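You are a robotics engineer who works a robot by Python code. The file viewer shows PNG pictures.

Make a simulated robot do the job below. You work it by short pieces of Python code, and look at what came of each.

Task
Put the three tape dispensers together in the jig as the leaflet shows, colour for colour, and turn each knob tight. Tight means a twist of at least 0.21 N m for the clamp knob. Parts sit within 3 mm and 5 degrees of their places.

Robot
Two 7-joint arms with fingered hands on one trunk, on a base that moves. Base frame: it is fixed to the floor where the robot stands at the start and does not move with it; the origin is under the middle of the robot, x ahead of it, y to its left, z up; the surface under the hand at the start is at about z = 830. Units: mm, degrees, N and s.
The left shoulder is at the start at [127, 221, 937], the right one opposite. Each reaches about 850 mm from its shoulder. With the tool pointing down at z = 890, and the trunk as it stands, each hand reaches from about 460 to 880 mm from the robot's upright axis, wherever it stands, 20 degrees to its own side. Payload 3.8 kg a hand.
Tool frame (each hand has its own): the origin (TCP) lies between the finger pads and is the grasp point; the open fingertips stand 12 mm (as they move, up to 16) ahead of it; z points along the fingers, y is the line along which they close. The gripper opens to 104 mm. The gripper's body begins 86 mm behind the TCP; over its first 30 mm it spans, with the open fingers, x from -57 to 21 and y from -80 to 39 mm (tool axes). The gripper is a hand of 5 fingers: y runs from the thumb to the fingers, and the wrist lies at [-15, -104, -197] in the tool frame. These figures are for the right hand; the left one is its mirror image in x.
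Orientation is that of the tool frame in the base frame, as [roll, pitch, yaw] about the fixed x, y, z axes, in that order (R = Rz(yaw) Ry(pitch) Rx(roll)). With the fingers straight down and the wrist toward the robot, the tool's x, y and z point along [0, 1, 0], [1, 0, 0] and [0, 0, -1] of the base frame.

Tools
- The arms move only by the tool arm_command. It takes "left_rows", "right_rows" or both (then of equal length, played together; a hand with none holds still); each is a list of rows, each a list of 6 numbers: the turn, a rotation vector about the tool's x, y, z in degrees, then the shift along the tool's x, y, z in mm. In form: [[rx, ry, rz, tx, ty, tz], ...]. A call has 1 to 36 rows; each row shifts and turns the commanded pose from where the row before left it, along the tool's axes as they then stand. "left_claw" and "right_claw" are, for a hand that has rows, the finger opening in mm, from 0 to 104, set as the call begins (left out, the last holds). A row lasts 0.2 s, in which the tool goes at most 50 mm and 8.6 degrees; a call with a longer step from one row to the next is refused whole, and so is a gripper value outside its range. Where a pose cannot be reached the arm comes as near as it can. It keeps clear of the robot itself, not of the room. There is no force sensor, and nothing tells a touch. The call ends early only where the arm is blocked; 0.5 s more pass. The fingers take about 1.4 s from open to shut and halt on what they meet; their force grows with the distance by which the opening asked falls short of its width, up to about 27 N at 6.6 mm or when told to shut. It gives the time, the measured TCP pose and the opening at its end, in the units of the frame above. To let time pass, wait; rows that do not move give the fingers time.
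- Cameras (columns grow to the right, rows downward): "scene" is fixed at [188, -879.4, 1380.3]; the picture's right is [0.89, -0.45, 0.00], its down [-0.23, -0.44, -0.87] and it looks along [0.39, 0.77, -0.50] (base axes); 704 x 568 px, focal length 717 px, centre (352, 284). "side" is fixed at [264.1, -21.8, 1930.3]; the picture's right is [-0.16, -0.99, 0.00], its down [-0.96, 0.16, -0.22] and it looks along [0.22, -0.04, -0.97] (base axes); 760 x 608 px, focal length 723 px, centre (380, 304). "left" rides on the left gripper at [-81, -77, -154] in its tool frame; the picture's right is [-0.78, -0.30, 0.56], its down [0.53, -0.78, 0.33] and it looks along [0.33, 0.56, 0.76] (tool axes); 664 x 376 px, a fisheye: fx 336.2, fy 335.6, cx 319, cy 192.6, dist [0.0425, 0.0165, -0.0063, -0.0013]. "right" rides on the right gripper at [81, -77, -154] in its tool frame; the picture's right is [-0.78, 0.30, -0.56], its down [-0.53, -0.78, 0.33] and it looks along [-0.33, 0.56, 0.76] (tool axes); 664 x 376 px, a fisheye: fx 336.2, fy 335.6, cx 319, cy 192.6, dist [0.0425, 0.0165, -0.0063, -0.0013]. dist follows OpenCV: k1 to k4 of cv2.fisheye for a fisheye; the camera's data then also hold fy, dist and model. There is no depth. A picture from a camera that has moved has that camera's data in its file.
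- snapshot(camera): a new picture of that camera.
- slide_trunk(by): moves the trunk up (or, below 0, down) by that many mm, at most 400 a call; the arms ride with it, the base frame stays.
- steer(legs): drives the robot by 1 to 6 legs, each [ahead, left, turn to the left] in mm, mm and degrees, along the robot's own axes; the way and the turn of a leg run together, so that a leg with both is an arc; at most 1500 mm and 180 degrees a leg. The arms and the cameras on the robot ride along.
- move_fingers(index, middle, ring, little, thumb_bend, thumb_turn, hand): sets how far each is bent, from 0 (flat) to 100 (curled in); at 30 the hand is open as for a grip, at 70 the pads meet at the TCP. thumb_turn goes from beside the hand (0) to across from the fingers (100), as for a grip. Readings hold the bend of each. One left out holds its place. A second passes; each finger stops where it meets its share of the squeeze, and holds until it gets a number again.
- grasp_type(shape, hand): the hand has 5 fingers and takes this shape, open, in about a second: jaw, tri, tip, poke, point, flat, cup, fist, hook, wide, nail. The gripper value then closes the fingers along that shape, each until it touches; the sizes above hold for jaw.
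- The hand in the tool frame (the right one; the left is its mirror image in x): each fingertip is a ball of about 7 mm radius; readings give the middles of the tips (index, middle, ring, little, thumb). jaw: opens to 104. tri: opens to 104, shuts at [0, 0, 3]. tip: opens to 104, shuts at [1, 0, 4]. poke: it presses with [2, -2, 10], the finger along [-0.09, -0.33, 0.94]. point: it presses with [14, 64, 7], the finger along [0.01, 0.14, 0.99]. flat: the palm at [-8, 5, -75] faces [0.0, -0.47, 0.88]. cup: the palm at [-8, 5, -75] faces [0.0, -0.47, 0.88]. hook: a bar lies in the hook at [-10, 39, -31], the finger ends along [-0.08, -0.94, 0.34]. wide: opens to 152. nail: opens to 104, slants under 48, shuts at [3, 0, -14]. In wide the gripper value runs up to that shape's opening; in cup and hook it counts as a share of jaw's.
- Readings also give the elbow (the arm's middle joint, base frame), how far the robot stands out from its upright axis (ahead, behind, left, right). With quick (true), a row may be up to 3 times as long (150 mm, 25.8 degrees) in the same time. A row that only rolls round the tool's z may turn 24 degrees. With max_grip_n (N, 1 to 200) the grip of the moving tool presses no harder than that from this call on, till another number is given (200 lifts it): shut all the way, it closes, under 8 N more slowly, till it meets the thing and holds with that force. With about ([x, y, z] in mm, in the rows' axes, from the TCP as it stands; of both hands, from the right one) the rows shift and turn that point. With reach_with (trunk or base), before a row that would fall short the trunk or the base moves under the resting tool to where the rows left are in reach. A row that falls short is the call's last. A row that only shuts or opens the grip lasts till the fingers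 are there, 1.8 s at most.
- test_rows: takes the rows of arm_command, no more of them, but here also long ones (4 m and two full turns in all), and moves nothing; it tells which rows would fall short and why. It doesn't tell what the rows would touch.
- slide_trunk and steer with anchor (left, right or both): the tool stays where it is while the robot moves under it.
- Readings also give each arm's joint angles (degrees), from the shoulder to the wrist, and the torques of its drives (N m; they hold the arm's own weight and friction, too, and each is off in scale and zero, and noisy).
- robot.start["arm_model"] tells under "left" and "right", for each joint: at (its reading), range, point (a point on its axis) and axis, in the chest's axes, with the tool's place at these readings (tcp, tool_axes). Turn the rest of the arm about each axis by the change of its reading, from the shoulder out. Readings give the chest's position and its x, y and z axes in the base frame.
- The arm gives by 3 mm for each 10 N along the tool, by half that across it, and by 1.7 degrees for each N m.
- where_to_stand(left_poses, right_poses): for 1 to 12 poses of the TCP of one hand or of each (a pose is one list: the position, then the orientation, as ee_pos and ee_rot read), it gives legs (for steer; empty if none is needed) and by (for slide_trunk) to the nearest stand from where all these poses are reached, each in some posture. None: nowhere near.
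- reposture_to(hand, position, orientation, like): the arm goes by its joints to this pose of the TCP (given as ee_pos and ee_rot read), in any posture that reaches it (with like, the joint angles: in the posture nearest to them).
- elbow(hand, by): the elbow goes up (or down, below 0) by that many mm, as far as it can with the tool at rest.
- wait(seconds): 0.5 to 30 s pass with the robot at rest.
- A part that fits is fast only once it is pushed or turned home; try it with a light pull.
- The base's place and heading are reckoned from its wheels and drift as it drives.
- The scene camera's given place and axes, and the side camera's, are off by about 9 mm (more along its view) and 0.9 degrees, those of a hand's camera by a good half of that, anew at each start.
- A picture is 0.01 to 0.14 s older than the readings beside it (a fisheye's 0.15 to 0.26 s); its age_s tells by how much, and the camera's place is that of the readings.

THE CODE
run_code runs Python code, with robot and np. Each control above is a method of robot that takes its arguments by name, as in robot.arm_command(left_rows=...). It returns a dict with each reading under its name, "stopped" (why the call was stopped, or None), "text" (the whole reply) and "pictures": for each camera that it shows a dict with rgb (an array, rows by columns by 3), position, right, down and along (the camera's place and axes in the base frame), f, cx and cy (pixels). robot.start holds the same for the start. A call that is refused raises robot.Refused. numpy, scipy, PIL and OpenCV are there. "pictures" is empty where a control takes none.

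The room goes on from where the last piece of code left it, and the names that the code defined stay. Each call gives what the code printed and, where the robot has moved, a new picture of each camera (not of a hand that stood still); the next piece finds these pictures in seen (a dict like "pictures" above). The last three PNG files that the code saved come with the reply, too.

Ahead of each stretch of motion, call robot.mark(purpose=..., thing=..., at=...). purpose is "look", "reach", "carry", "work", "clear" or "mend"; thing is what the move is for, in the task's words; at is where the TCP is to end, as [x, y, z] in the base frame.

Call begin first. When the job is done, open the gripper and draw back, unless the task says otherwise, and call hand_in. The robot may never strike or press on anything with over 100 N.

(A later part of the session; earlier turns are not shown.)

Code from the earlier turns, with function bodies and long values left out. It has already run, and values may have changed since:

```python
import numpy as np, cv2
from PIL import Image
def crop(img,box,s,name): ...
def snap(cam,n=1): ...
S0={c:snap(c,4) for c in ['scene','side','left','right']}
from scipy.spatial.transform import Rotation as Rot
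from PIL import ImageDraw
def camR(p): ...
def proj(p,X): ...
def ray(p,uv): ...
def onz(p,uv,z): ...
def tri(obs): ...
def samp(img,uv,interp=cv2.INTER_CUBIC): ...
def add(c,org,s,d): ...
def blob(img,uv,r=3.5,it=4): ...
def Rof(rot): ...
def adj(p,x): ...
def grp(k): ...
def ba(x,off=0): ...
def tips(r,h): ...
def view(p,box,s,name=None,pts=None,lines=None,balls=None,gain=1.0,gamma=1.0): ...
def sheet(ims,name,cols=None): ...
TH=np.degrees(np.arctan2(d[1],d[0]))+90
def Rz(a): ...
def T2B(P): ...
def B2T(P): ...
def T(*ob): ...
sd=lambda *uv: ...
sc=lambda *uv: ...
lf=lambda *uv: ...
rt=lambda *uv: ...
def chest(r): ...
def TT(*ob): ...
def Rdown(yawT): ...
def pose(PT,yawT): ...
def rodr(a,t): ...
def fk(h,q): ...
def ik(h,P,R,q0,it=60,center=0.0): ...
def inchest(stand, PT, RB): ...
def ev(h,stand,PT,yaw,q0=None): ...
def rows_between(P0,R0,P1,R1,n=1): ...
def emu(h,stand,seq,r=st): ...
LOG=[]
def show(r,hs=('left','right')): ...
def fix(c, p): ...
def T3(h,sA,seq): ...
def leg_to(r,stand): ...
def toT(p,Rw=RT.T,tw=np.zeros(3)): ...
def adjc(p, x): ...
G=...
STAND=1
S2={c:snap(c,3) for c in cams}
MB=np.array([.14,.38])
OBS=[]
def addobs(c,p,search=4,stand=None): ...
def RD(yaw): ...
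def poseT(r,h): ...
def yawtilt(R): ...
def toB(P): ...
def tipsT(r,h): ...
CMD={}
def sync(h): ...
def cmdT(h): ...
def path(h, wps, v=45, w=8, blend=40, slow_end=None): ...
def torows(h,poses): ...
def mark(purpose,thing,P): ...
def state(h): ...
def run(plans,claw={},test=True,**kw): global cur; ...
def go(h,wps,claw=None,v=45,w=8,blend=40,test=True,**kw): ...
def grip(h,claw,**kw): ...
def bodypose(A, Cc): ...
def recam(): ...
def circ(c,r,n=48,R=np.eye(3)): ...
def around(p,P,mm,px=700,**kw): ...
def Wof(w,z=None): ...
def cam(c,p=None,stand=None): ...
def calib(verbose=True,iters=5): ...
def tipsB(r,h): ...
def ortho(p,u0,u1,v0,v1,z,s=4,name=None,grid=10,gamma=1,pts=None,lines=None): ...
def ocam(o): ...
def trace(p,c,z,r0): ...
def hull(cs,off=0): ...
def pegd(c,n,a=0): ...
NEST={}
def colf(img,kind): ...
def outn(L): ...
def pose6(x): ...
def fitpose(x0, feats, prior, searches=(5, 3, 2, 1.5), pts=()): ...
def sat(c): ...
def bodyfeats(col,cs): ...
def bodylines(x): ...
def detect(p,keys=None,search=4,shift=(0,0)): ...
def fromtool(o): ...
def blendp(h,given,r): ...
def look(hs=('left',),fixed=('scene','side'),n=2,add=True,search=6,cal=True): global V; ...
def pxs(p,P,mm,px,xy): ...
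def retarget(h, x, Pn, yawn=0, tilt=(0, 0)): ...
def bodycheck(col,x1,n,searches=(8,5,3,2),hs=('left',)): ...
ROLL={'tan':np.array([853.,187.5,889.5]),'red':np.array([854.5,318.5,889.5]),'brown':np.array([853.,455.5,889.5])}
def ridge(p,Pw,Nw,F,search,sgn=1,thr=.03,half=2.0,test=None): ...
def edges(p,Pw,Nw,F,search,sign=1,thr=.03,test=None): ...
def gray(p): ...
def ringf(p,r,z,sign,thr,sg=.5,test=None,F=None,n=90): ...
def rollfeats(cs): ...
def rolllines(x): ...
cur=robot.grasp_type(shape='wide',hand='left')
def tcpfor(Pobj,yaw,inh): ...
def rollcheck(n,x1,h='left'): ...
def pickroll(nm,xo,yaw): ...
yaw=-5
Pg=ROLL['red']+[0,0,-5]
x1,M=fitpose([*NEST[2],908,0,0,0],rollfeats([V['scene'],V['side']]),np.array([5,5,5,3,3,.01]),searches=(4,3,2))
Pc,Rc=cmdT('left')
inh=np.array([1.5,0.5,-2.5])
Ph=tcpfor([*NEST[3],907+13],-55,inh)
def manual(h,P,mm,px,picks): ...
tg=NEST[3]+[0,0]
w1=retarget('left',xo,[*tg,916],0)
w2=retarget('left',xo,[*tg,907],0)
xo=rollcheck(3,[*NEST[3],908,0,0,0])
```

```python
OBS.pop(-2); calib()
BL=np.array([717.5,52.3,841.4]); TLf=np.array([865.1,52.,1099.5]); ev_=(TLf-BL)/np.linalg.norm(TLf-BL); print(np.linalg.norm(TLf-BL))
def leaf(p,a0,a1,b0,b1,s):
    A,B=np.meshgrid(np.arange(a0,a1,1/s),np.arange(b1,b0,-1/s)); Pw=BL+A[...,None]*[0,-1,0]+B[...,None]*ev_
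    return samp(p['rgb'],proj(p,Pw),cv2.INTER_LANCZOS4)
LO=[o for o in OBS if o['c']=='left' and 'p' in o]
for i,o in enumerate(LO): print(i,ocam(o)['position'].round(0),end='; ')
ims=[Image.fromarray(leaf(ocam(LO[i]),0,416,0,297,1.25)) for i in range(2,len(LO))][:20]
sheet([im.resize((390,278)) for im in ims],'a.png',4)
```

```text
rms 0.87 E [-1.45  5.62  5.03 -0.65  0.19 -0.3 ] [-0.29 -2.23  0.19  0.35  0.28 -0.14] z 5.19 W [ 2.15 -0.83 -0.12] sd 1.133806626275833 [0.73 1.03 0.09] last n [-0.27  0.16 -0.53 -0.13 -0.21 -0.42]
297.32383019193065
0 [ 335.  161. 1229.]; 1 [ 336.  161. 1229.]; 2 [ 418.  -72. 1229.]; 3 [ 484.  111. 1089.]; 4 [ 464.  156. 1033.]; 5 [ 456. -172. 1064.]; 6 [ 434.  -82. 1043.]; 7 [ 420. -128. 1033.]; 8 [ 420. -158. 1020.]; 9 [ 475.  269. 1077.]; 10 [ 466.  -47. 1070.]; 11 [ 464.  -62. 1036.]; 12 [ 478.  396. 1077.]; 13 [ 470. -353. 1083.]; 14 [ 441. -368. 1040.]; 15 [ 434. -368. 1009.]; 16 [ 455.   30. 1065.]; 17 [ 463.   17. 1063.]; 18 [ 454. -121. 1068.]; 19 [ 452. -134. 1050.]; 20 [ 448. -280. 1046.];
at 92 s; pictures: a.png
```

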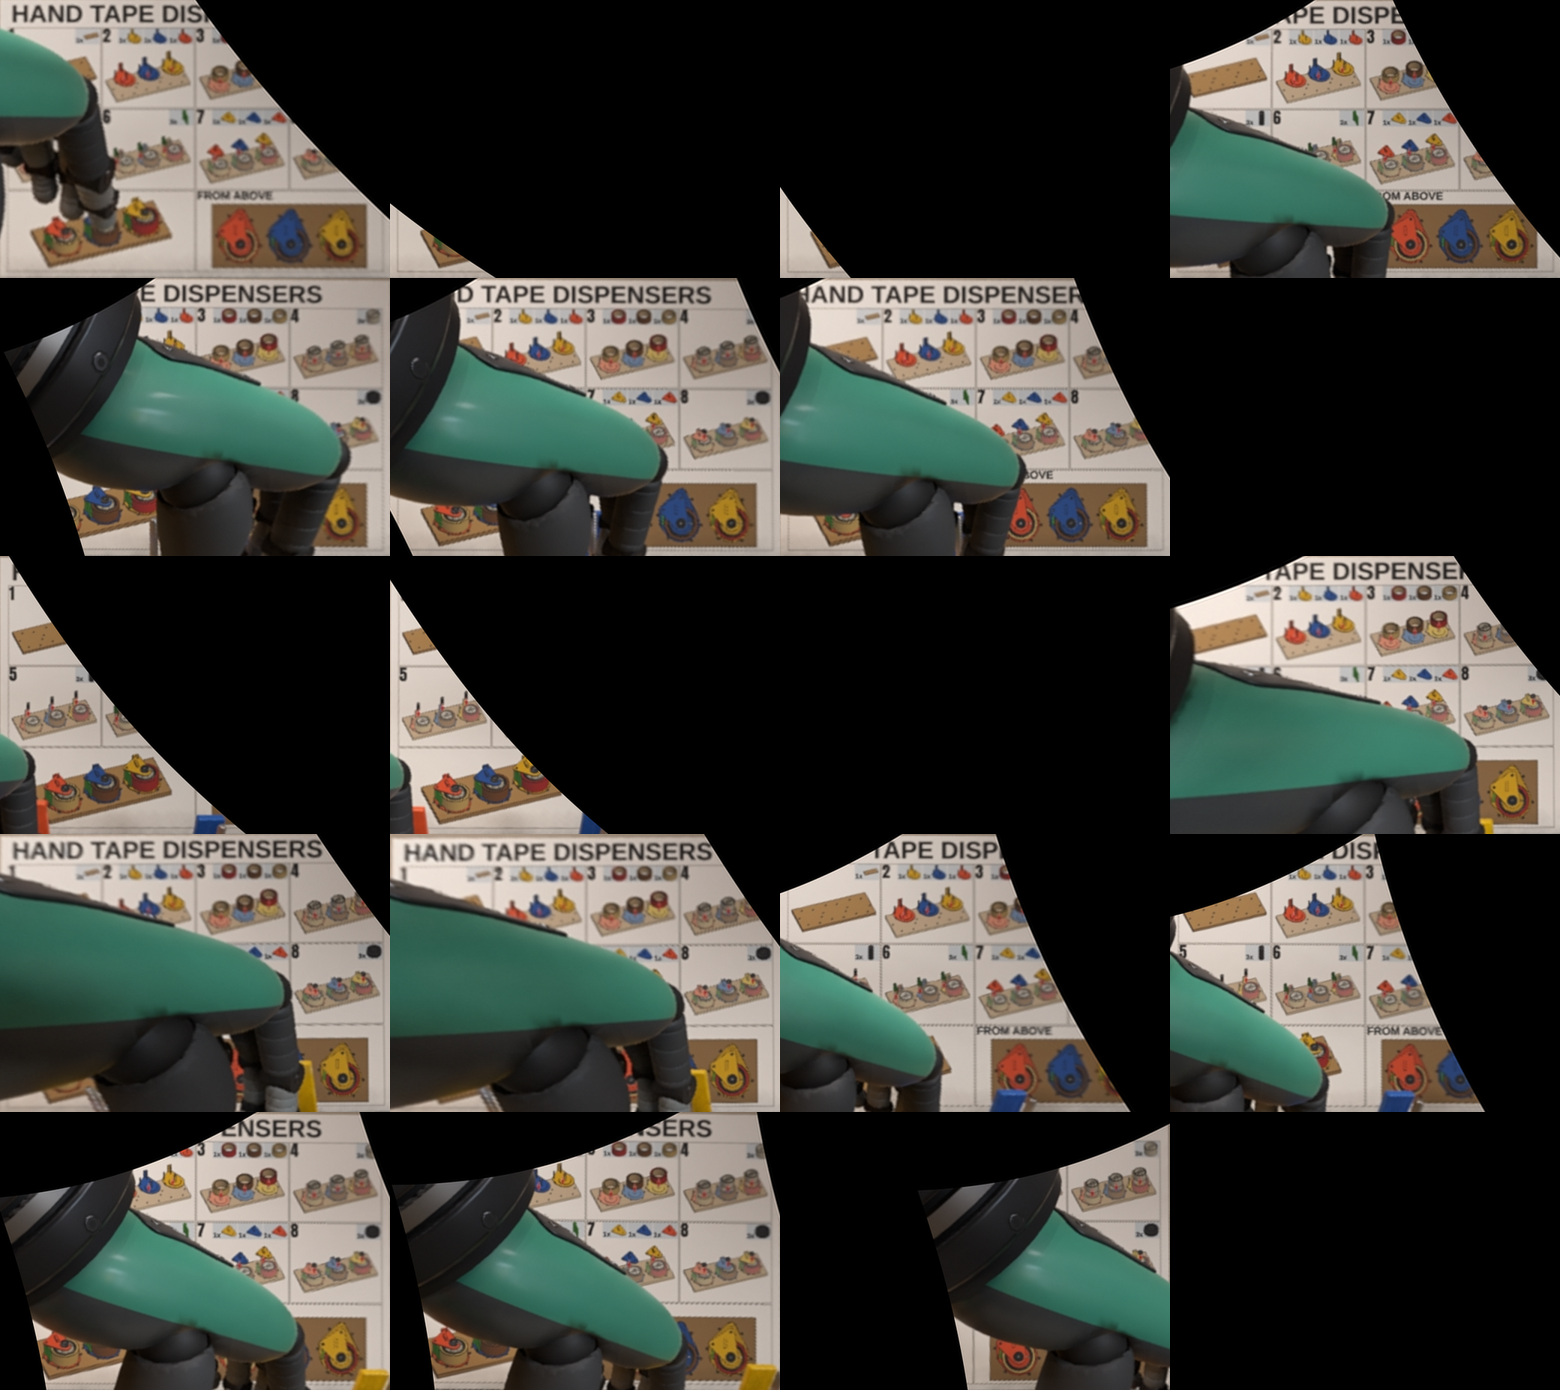

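```python
sc0=cam('scene',S0['scene'])
sheet([Image.fromarray(leaf(p,222,396,8,82,8.5)) for p in (ocam(LO[8]),sc0)],'a.png',1)
sheet([Image.fromarray(leaf(p,335,392,12,80,9)) for p in (ocam(LO[13]),ocam(LO[14]),ocam(LO[15]))]+[Image.fromarray(leaf(p,305,408,180,245,7.5)) for p in (ocam(LO[19]),sc0)],'b.png',3)
sheet([Image.fromarray(leaf(p,25,190,5,88,8)) for p in (ocam(LO[11]),ocam(OBS[3]))],'c.png',1)
```

```text
at 92 s; pictures: a.png, b.png, c.png
```

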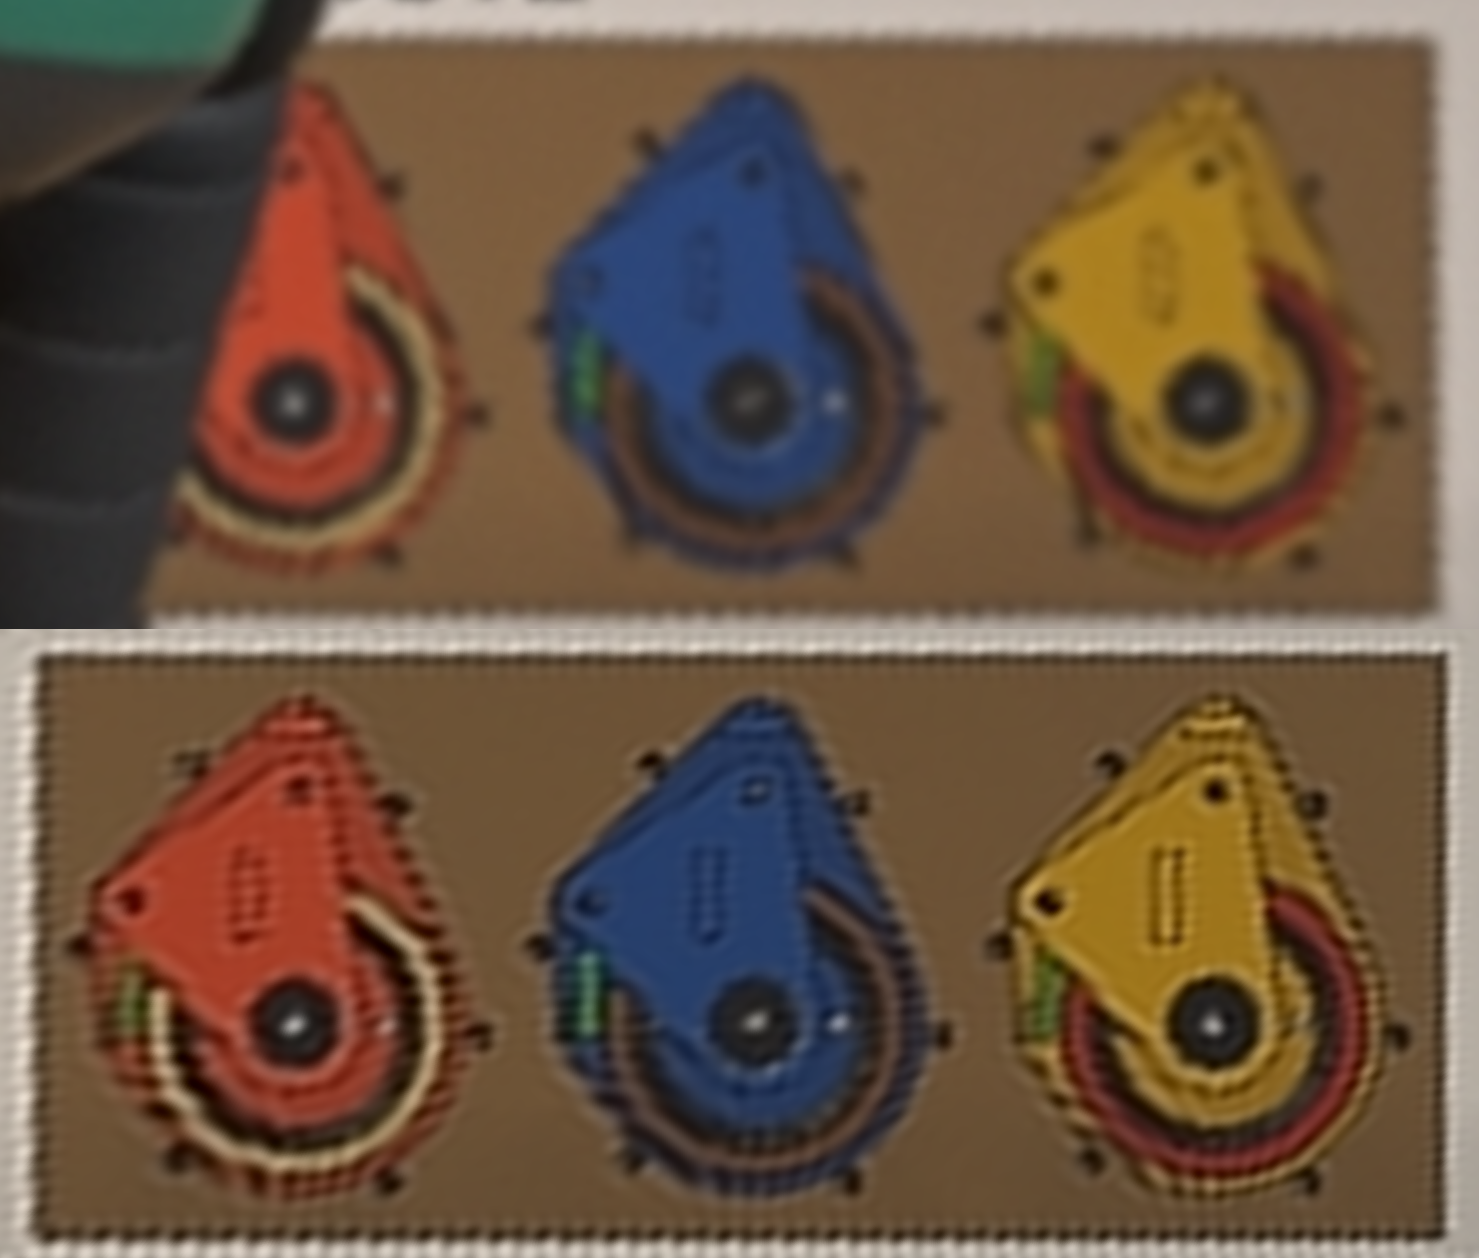

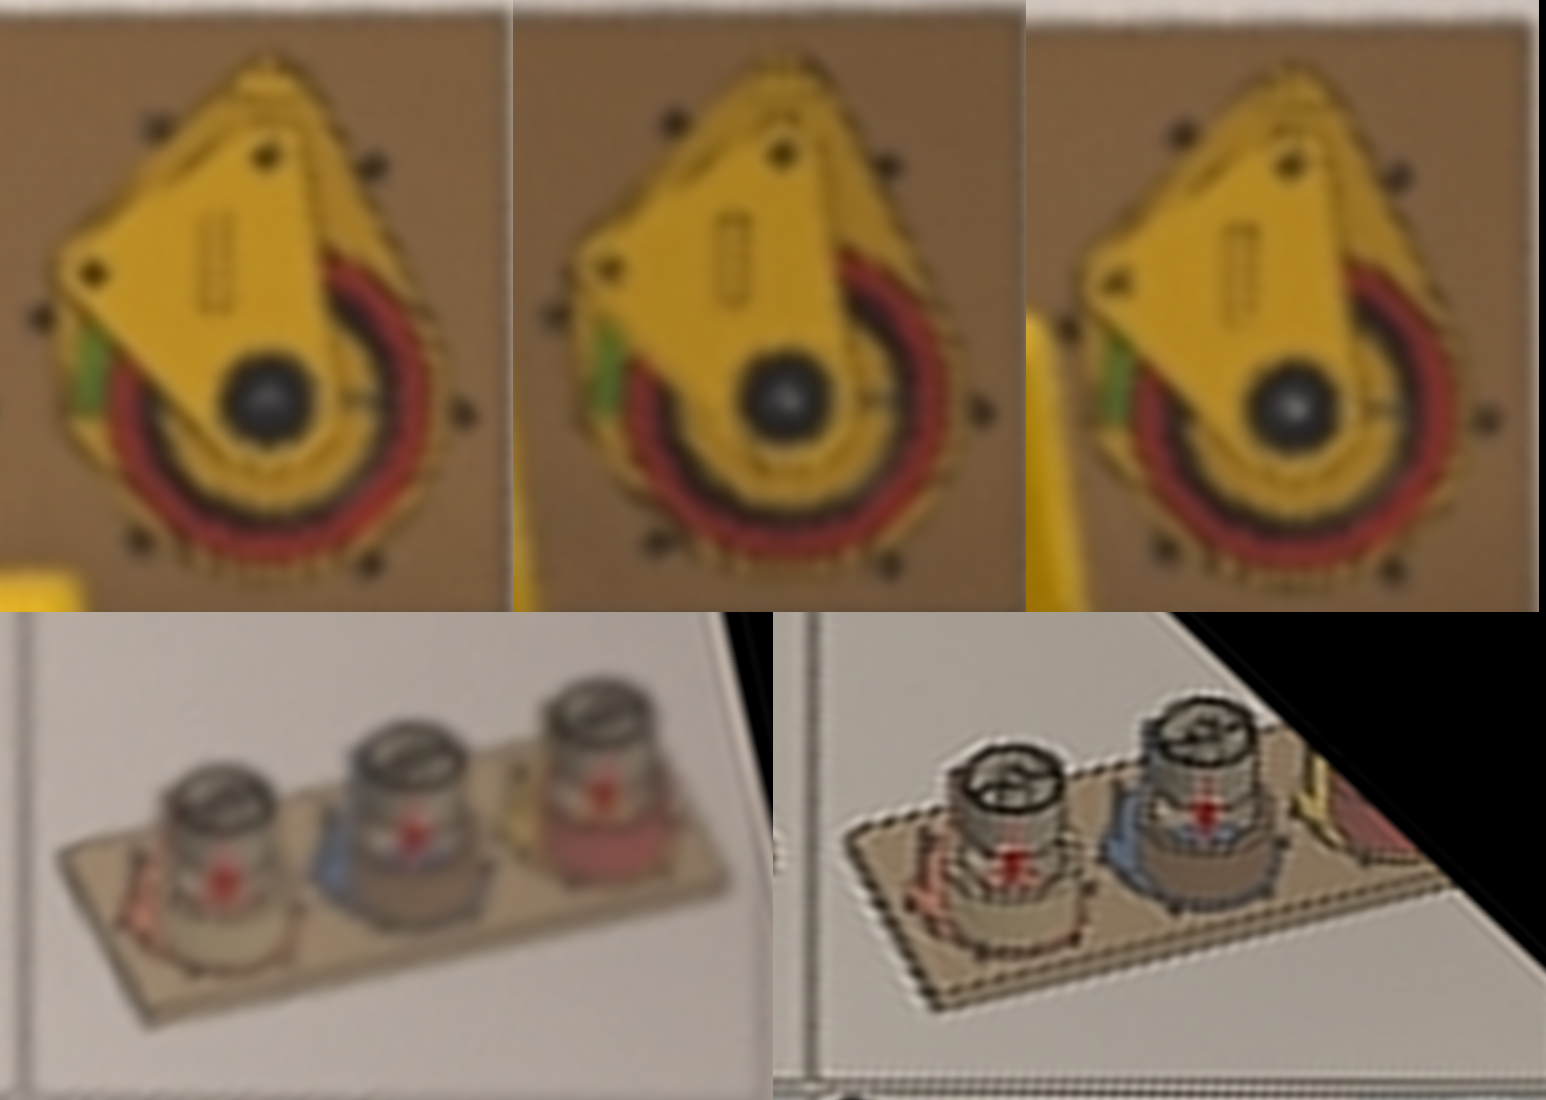

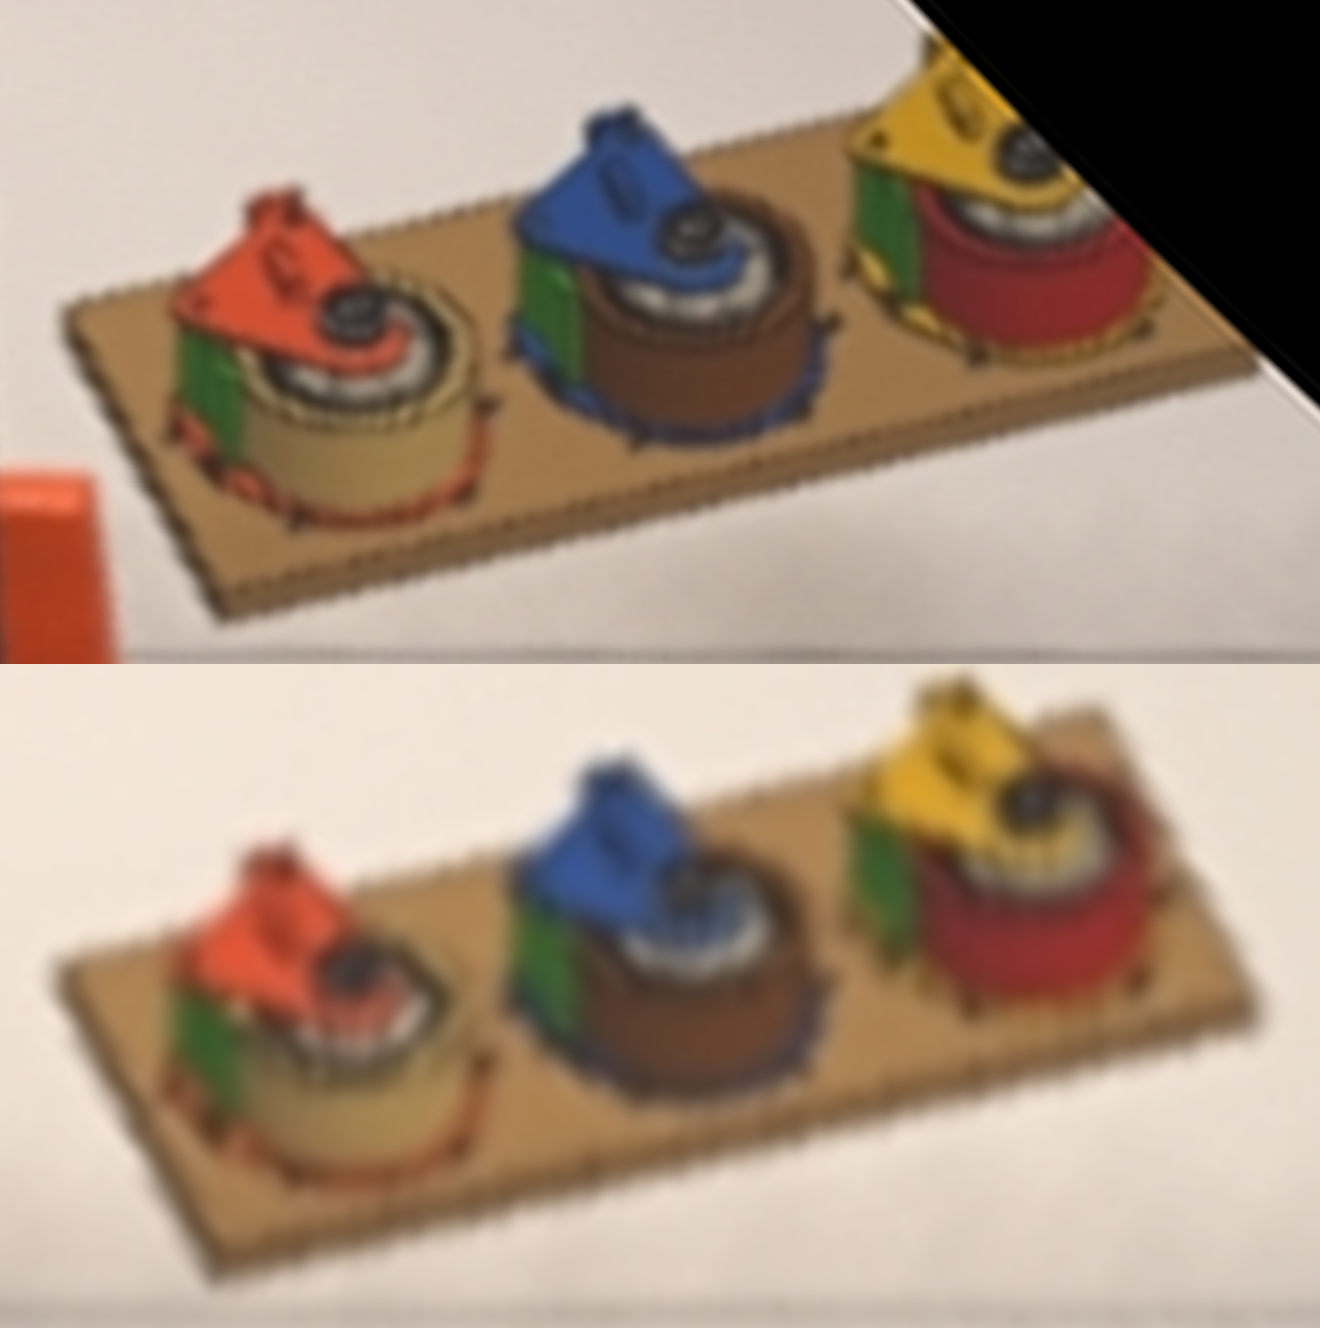

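```python
def emu2(h,stand,seq):
    x,y,hd=cur['robot x, y, heading']; Pc,Rc=CMD[h]; rows=[]; Rs=Rz(hd)@Rz(stand[2]).T
    for PT,yaw in seq:
        Pn=Rs@(np.array(PT,float)-[stand[0],stand[1],0])+[x,y,-G['z']]; Rn=Rs@RD(yaw)
        n=max(1,int(np.ceil(np.degrees(Rot.from_matrix(Rc.T@Rn).magnitude())/100)))
        rows+=rows_between(Pc,Rc,Pn,Rn,n); Pc,Rc=Pn,Rn
    t=robot.test_rows(**{h+'_rows':[[float(a) for a in rr] for rr in rows]})['text'].split('\n'+h+' fingertips')[0]
    print('   ',h,t[:260])
for sB in [(-15,-35,0),(-25,-30,4)]:
    print(sB)
    emu2('left',sB,[((420,193,960),-30),((420,193,886),-30),((420,193,990),-30),((565,-142,990),-30),((565,-142,915),-30),((565,-142,990),-30),((405,283,960),-10),((405,283,886),-10),((405,283,990),-10),((565,8,990),-100),((565,8,915),-100)])
    emu2('right',sB,[((406,112,960),35),((406,112,886),35),((406,112,990),35),((565,-291,990),-55),((565,-291,915),-55),((565,-291,990),-55),((440,-97,940),0),((440,-97,886),0),((440,-97,980),0),((641,-291,980),45),((641,-291,915),45),((641,-291,980),45),((440,32,940),0),((440,32,886),0),((440,32,980),0),((641,8,980),45),((641,8,915),45)])
    emu2('right',sB,[((424,62,960),90),((424,62,886),90),((424,62,980),90),((579,62,980),90),((579,62,912),90),((579,62,980),90),((424,-67,940),90),((424,-67,886),90),((424,-67,980),90),((579,-237,980),90),((579,-237,912),90)])
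for k in ('H1','H2','H3','F1','F2','F3','R1','R2','R3'): print(k,G['X'][k],end=' ')
sheet([ortho(ocam(LO[0]),375,465,70,240,889,5.5,grid=5),ortho(ocam(LO[16]),395,465,-50,75,893,7,grid=5)],'a.png',1)
```

```text
(-15, -35, 0)
    left every row is in reach
    right right hand would fall short: row 1, 2, 3, 4, 9, 10, 11, 12, 13, 14, 15, 16, 17 (row 1: the arm would meet the other arm; short by 271.0 mm and 22.0 degrees; another posture of the arm reaches the last pose; with reach_with the robot looks for a place from whic
    right right hand would fall short: row 1, 2, 3, 4, 5, 6, 7, 8, 9, 10 (row 1: the arm would meet the other arm; short by 238.0 mm and 53.0 degrees; another posture of the arm reaches the last pose; with reach_with the robot looks for a place from which the rows are i
(-25, -30, 4)
    left every row is in reach
    right right hand would fall short: row 1, 2, 3, 4, 13, 14, 15, 16, 17 (row 1: the arm would meet the other arm; short by 232.0 mm and 18.0 degrees; another posture of the arm reaches the last pose; with reach_with the robot looks for a place from which the rows are 
    right right hand would fall short: row 1, 2, 3, 4, 5, 6, 7, 8, 9, 10 (row 1: the arm would meet the other arm; short by 201.0 mm and 47.0 degrees; another posture of the arm reaches the last pose; with reach_with the robot looks for a place from which the rows are i
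H1 [404.87 284.98 889.49] H2 [420.23 193.61 889.45] H3 [405.08 112.24 889.48] F1 [450.04  62.25 893.61] F2 [449.93  -2.6  893.56] F3 [450.   -67.58 893.56] R1 [439.9   32.38 893.56] R2 [439.91 -32.65 893.56] R3 [439.93 -97.57 893.57]
at 92 s; pictures: scene, side, a.png
```

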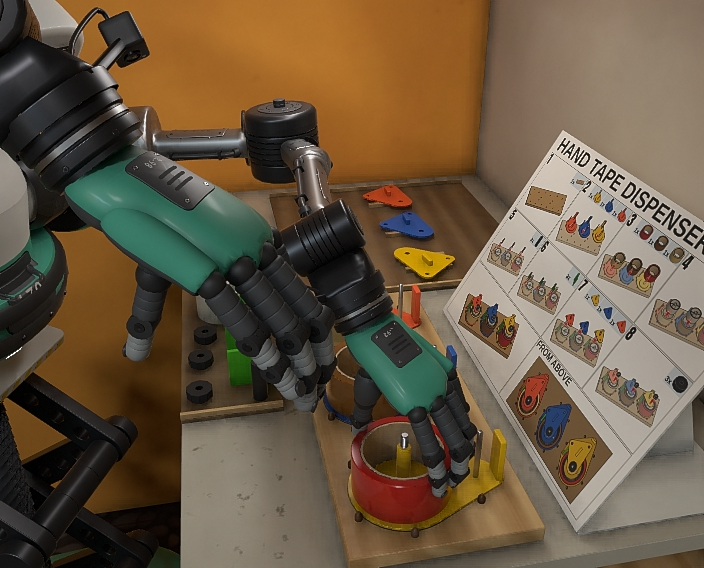

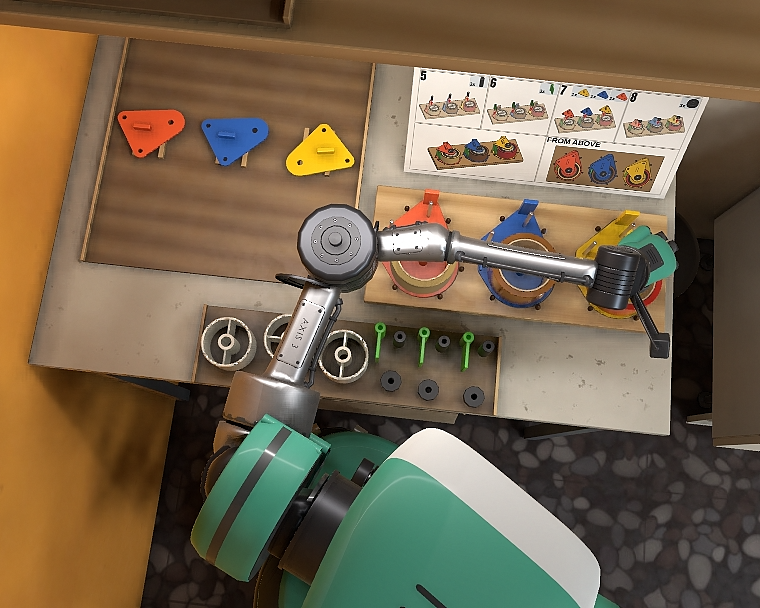

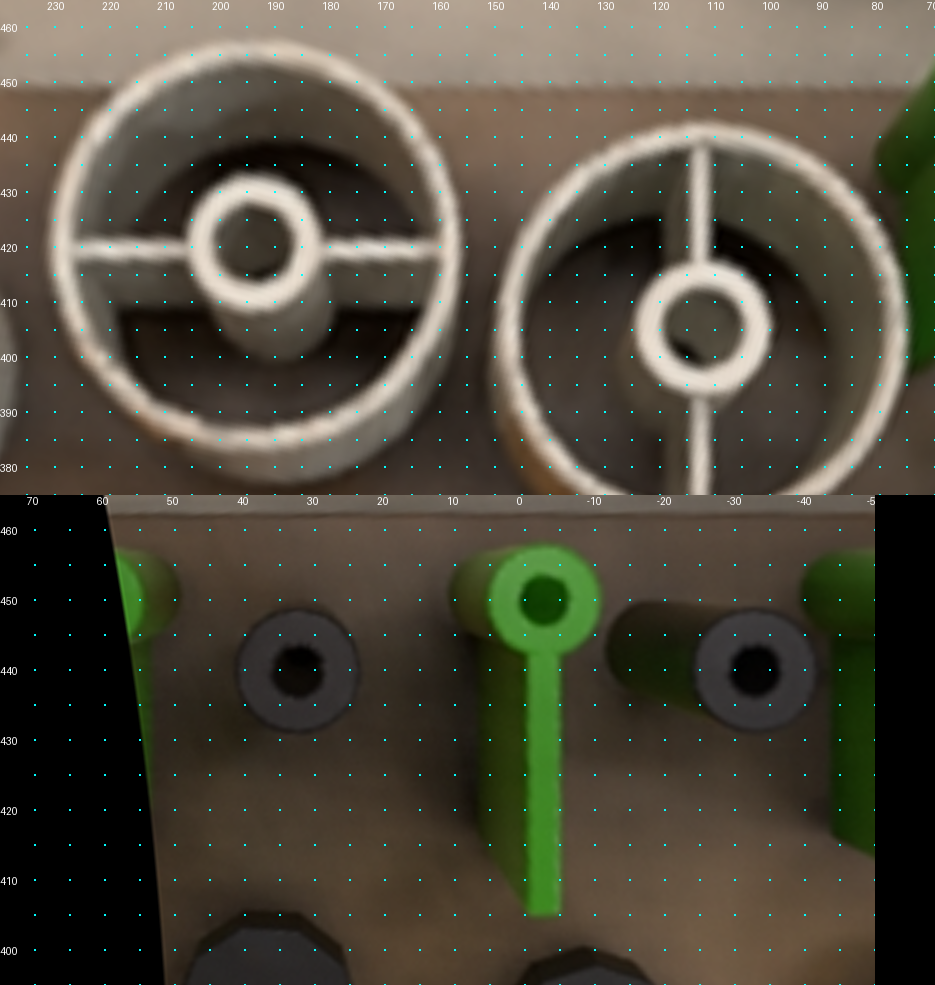

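```python
Pc,Rc=cmdT('left')
mark('clear','red tape roll',Pc+[0,0,80])
run({'left':[(Pc+[0,0,-.5],Rc)]*2},{'left':110})
go('left',[(Pc+[0,0,45],Rc),([545,-250,1000],-50)],blend=22)
def drive(stand,purpose,thing,at):
    global cur,STAND
    x,y,hd=cur['robot x, y, heading']; tgt=toB([stand[0],stand[1],0]); d=Rz(-hd)@(tgt-[x,y,0]); th=np.radians(stand[2]+TH-G['W'][STAND][2]-hd)
    if abs(th)<1e-4: th=1e-4
    Vm=np.array([[np.sin(th)/th,-(1-np.cos(th))/th],[(1-np.cos(th))/th,np.sin(th)/th]]); a=np.linalg.solve(Vm,d[:2]); leg=[float(a[0]),float(a[1]),float(np.degrees(th))]; print('leg',leg)
    mark(purpose,thing,at); cur=robot.steer(legs=[leg]); LOG.append(cur)
    if cur['stopped']: print('STOPPED',cur['stopped'])
    G['W'][STAND+1]=G['W'][STAND].copy(); STAND+=1; sync('left'); sync('right'); state('left'); state('right'); print(cur['robot x, y, heading'])
drive((-20,-35,2),'reach','hub',[420,193,886])
look(('left','right'),search=9)
x1,M=fitpose([*NEST[3],908,0,0,0],rollfeats([V['scene'],V['side'],V['right']]),np.array([5,5,5,3,3,.01]),searches=(4,3,2)); print('red off',x1[:2]-NEST[3])
```

```text
2 rows left P [ 562.8 -295.5  899.7] yaw/tilt [-55.02   3.29   2.79] meas-cmd [-0.64  0.36 -1.43] [ 0.05  0.03 -0.04] gap 105.9 elb [ 501.  121. 1085.] q [107.  16. -89.  87.  65. -67.  44.] t 93.6
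4 rows left P [ 543.9 -247.9  999.1] yaw/tilt [-50.05  -0.08  -0.06] meas-cmd [-1.13  2.14 -0.91] [-0.06  0.08 -0.05] gap 106.7 elb [ 506.  166. 1120.] q [114.  24. -82.  97.  74. -77.  49.] t 94.9
leg [-65.30388997234279, -65.77931904177039, 26.150667006103127]
left P [538.4 -57.9 998.8] yaw/tilt [-23.85  -0.13  -0.05] meas-cmd [0. 0. 0.] [0. 0. 0.] gap 106.6 elb [ 321.  297. 1122.] q [114.  24. -82.  97.  74. -77.  49.] t 96.7
right P [ 495.5 -277.7 1128.1] yaw/tilt [ 1.85  0.   -0.1 ] meas-cmd [0. 0. 0.] [0. 0. 0.] gap 103.9 elb [ 123. -472. 1248.] q [  7. 126.  36. 108. 111. -70.  38.] t 96.7
[-26.9, -27.3, -13.5]
obs left 12 median px err [-1.36 -0.85]
obs right 16 median px err [ 0.54 -0.78]
rms 0.91 E [-1.39  5.59  5.06 -0.66  0.18 -0.3 ] [-0.09 -2.6   0.24  0.35  0.26 -0.17] z 5.2 W [ 0.04 -2.91  0.04] sd 1.132487027798326 [1.2 1.9 0.2] last n [ 0.08 -0.29 -0.06  0.02 -0.01 -0.02]
fit [ 564.06 -290.16  907.4     0.19    1.81    0.  ] sd [0.09 0.1  0.15 0.24 0.23 0.01] n [85, 90, 90] med 0.45
red off [-0.89  1.36]
at 97 s; pictures: scene, right, left, side
```

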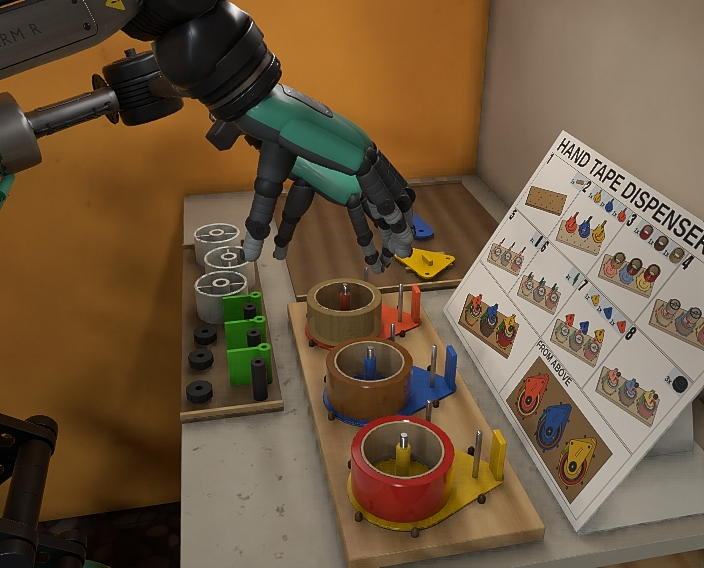

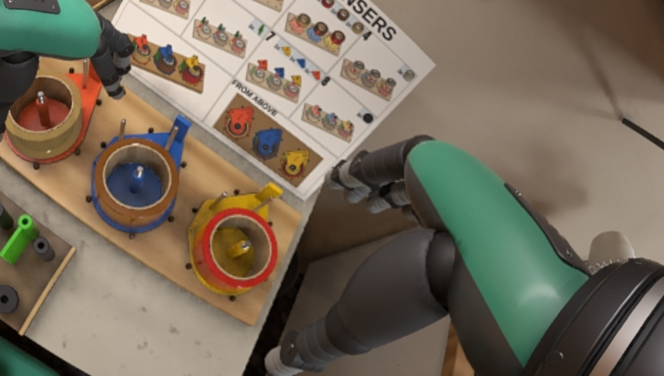

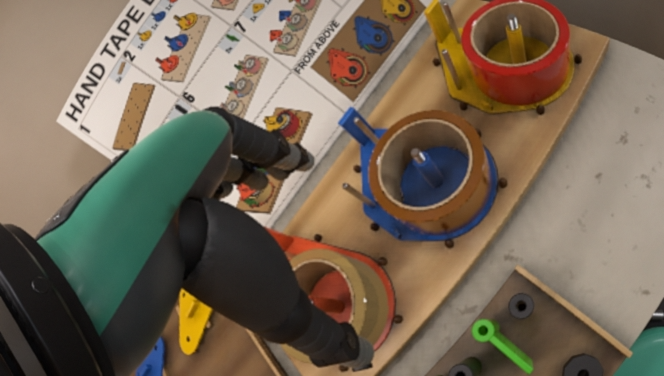

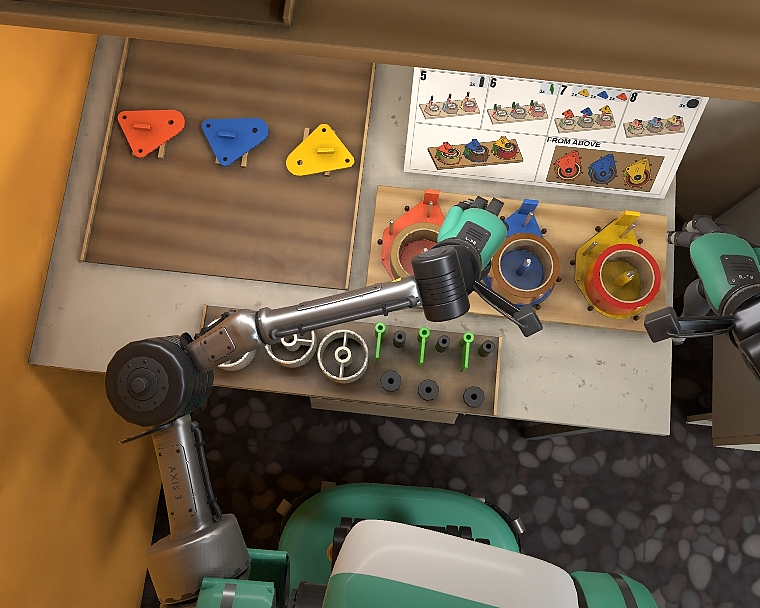

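```python
BODY={n:np.array([*NEST[n],0.]) for n in (1,2,3)}   # u, v, yaw
FEAT={'S':np.array([0,0,925.]),'A':np.array([76,0,917.]),'C':np.array([40,54.5,917.])}
def fpos(n,f): return np.array([*BODY[n][:2],0])+Rz(BODY[n][2])@FEAT[f]
def tile(p,P,mm=11,px=170,**kw):
    uv=proj(p,P); k=mm*p['f']/np.linalg.norm(P-p['position']); a=(np.arange(px)+.5-px/2)/(px/2)*k
    Xg,Yg=np.meshgrid(a,a); img=samp(p['rgb'],np.stack([Xg+uv[0],Yg+uv[1]],-1))
    g=kw.get('gamma',1)
    if g!=1: img=(255*(img/255.)**g).astype(np.uint8)
    im=Image.fromarray(img); d=ImageDraw.Draw(im); f=lambda Q:(proj(p,np.array(Q,float))-uv)/k*px/2+px/2
    for L in kw.get('lines',[]): d.line([tuple(q) for q in f(L)],fill=(0,255,255))
    for L in kw.get('lines2',[]): d.line([tuple(q) for q in f(L)],fill=(255,0,255))
    return im
def untile(p,P,mm,px,xy):
    k=mm*p['f']/np.linalg.norm(P-p['position']); return proj(p,P)+(np.array(xy,float)-px/2)/(px/2)*k
def pinlines(P,r,h=15): return [circ(P,r,24),np.array([P-[0,0,h],P-[0,0,h+4]])]
ims=[]
for c in ('scene','side','left','right'):
    for n in (1,2,3):
        for f in 'SAC':
            P=fpos(n,f); ims.append(tile(V[c],P,11,176,lines=pinlines(P,3.5 if f=='S' else 2.5,7)))
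sheet(ims,'a.png',9); VB=dict(V)
```

```text
at 97 s; pictures: a.png
```

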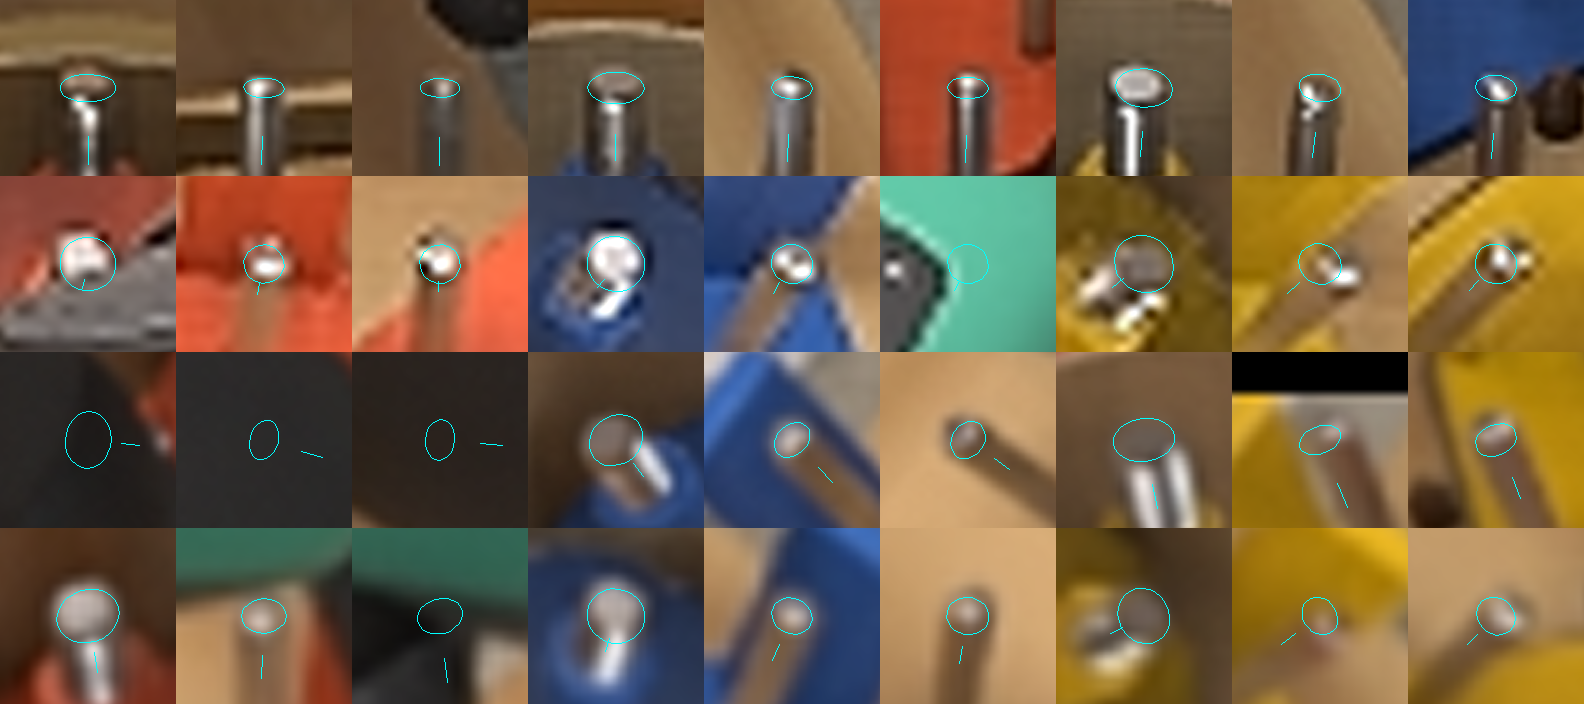

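```python
BODY[3]+=[-.6,.2,-1.1]; BODY[1]+=[0,.3,0]
def hubfeats(cs):
    def feats(x):
        out=[]
        for p in cs:
            k=p['f']/np.linalg.norm(x[:3]-p['position']); F=p['rgb'].min(2).astype(np.float32)/255
            wt=lambda c:(c.min(1)>105)&(sat(c)<.3)
            out.append(ringf(p,35.5,0,(1,max(2,2.8*k)),.05,F=F,test=wt))
            out.append(ringf(p,9.6,0,(1,max(2.5,3.6*k)),.05,F=F,test=wt,n=30))
            s=np.r_[np.arange(-30,-14,1.5),np.arange(15,31,1.5)]; L=np.stack([0*s,s,0*s],1)
            out.append((p,L,np.tile([1.,0,0],(len(L),1)),F,(1,max(2,2.8*k)),.05,wt,.5))
        return out
    return feats
def hublines(x):
    P,R=pose6(x); return [L@R.T+P for L in (circ([0,0,0],37),circ([0,0,0],7.25),circ([0,0,-48],37),np.array([[0,-33,0],[0,-13,0.]]),np.array([[0,33,0],[0,13,0.]]))]
HUB={}
for i,a in ((1,90),(2,0),(3,90)):
    HUB[i],_=fitpose([*G['X'][f'H{i}'],0,0,a],hubfeats([ocam(LO[0]),cam('side',S2['side']),sc0]),np.array([3,3,3,.01,.01,5]),searches=(3,2))
yaw=-30; Pg=HUB[2][:3]+Rz(yaw)@[0,-2,0]+[0,0,-3]
mark('reach','hub',Pg)
go('left',[(Pg+[10,-25,75],yaw),(Pg+[0,0,32],yaw)],claw=92,blend=40)
look()
xo,M=fitpose(HUB[2],hubfeats([V['left']]),np.array([5,5,3,.01,.01,2]),searches=(6,3,2))
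sheet([around(V['left'],xo[:3],75,700,lines=hublines(xo),balls=tipsT(cur,'left')),around(V['scene'],xo[:3]+[0,0,20],80,700,lines=hublines(xo),balls=tipsT(cur,'left'))],'a.png')
```

```text
fit [405.46 284.22 888.78   0.     0.    89.17] sd [0.08 0.1  0.14 0.01 0.01 0.54] n [90, 30, 22, 60, 30, 15, 90, 30, 19] med 0.41
fit [420.3  193.48 889.01  -0.     0.     0.01] sd [0.06 0.07 0.12 0.01 0.01 0.38] n [90, 30, 22, 90, 30, 22, 90, 30, 18] med 0.36
fit [405.23 112.29 889.     0.     0.    90.12] sd [0.07 0.06 0.11 0.01 0.01 0.38] n [90, 30, 22, 89, 30, 22, 89, 30, 8] med 0.39
8 rows left P [418.  189.8 916.5] yaw/tilt [-30.19  -0.12   0.19] meas-cmd [-1.26 -1.91 -1.51] [ 0.19  0.12 -0.19] gap 94.2 elb [  98.  484. 1069.] q [ 99.  85. -76. 135.  83. -62.  21.] t 98.7
obs left 7 median px err [4.17 2.59]
rms 0.91 E [-1.34  5.68  5.06 -0.65  0.16 -0.32] [-0.21 -2.4   0.28  0.37  0.26 -0.19] z 5.32 W [ 0.7  -1.9  -0.05] sd 1.1277927918279829 [1.01 1.51 0.15] last n [-1.71 -0.35 -0.83  0.2  -0.2  -0.18]
fit [420.6  193.08 888.73  -0.     0.    -5.11] sd [0.23 0.09 0.43 0.01 0.01 0.62] n [58, 30, 11] med 0.62
at 99 s; pictures: scene, left, side, a.png
```

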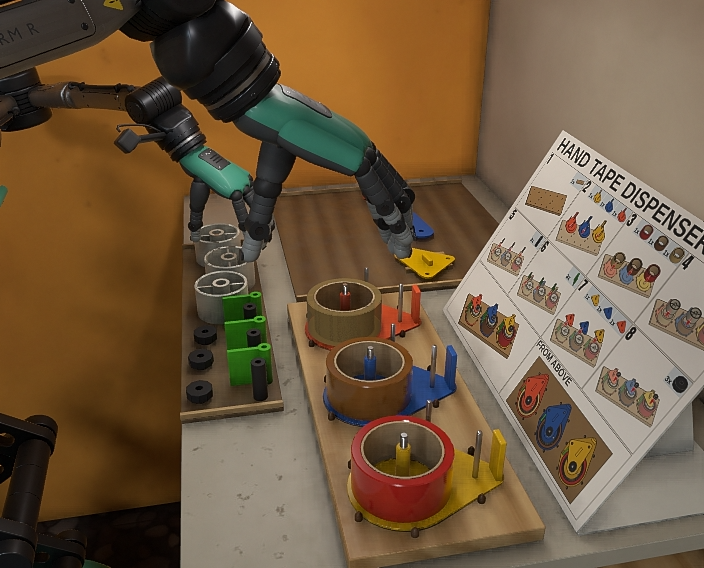

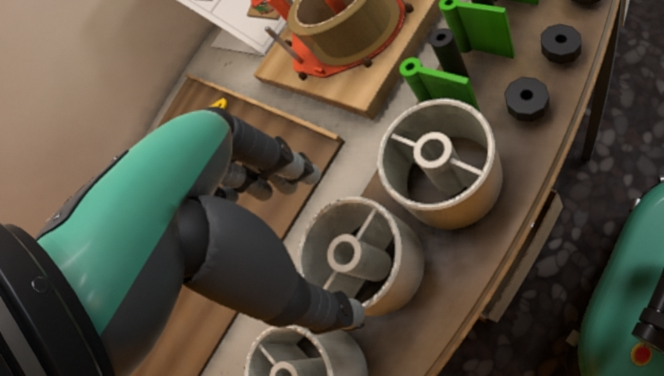

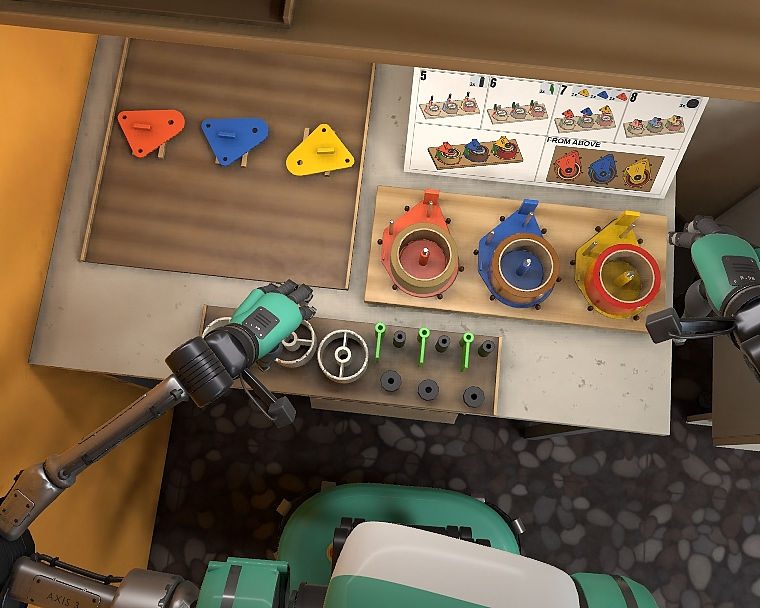

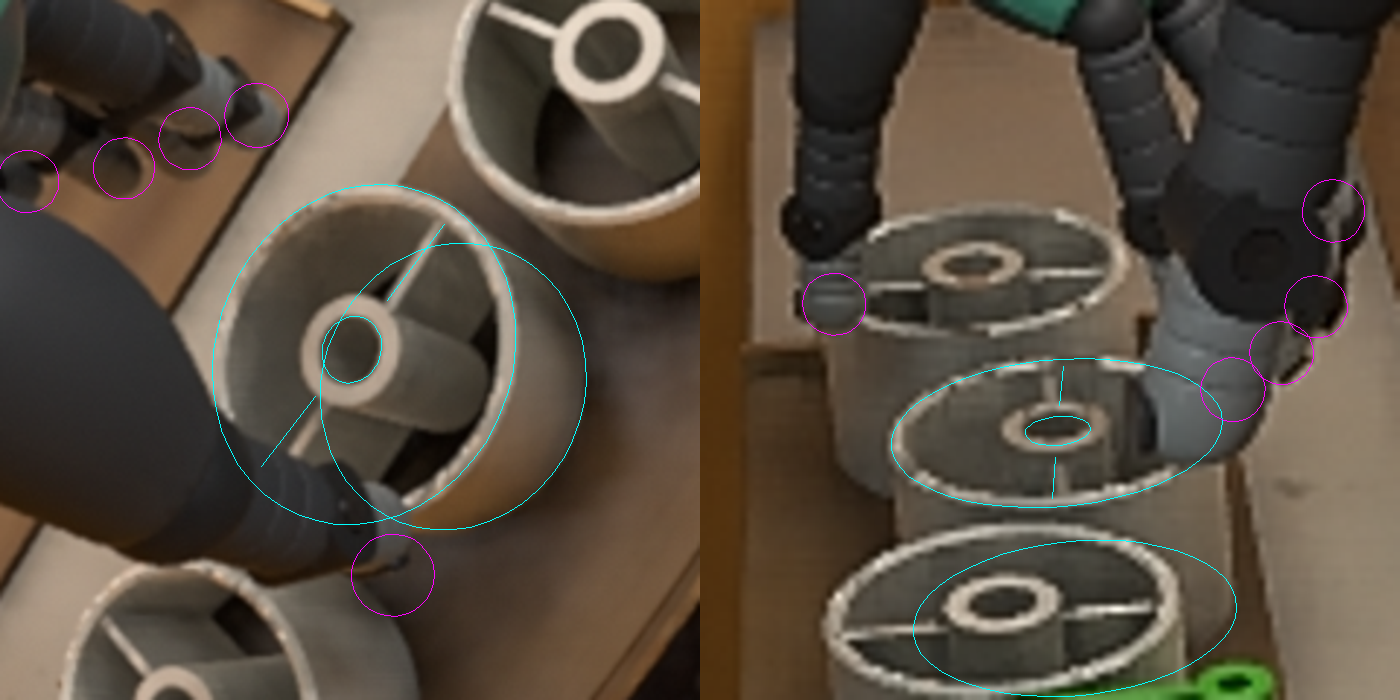

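```python
print(cur['left_fingertips'],cur['left_bend'],cur['left_shape'])
r_=robot.snapshot(camera='left'); print({k:v for k,v in r_.items() if k not in('pictures',)}); print(r_['pictures']['left']['age_s'])
p2=cam('left',r_['pictures']['left'])
P=poseT(cur,'left')[0]
sheet([view(q,(200,130,420,370),3.3,balls=tipsT(cur,'left'),gamma=.7) for q in (V['left'],p2)],'a.png')
around(V['side'],P,90,800,balls=tipsT(cur,'left'),gamma=.7).save('b.png')
```

```text
[[-4.8, 49.1, 5.7], [11.7, 53.2, 3.8], [28.3, 54.2, -0.2], [42.8, 52.9, -17.3], [-0.4, -52.0, 2.6]] [35.0, 35.0, 34.0, 35.0, 34.0, 98.0] wide
{'stopped': None, 'text': 'taken', 'taken': ''}
0.219
at 99 s; pictures: a.png, b.png
```

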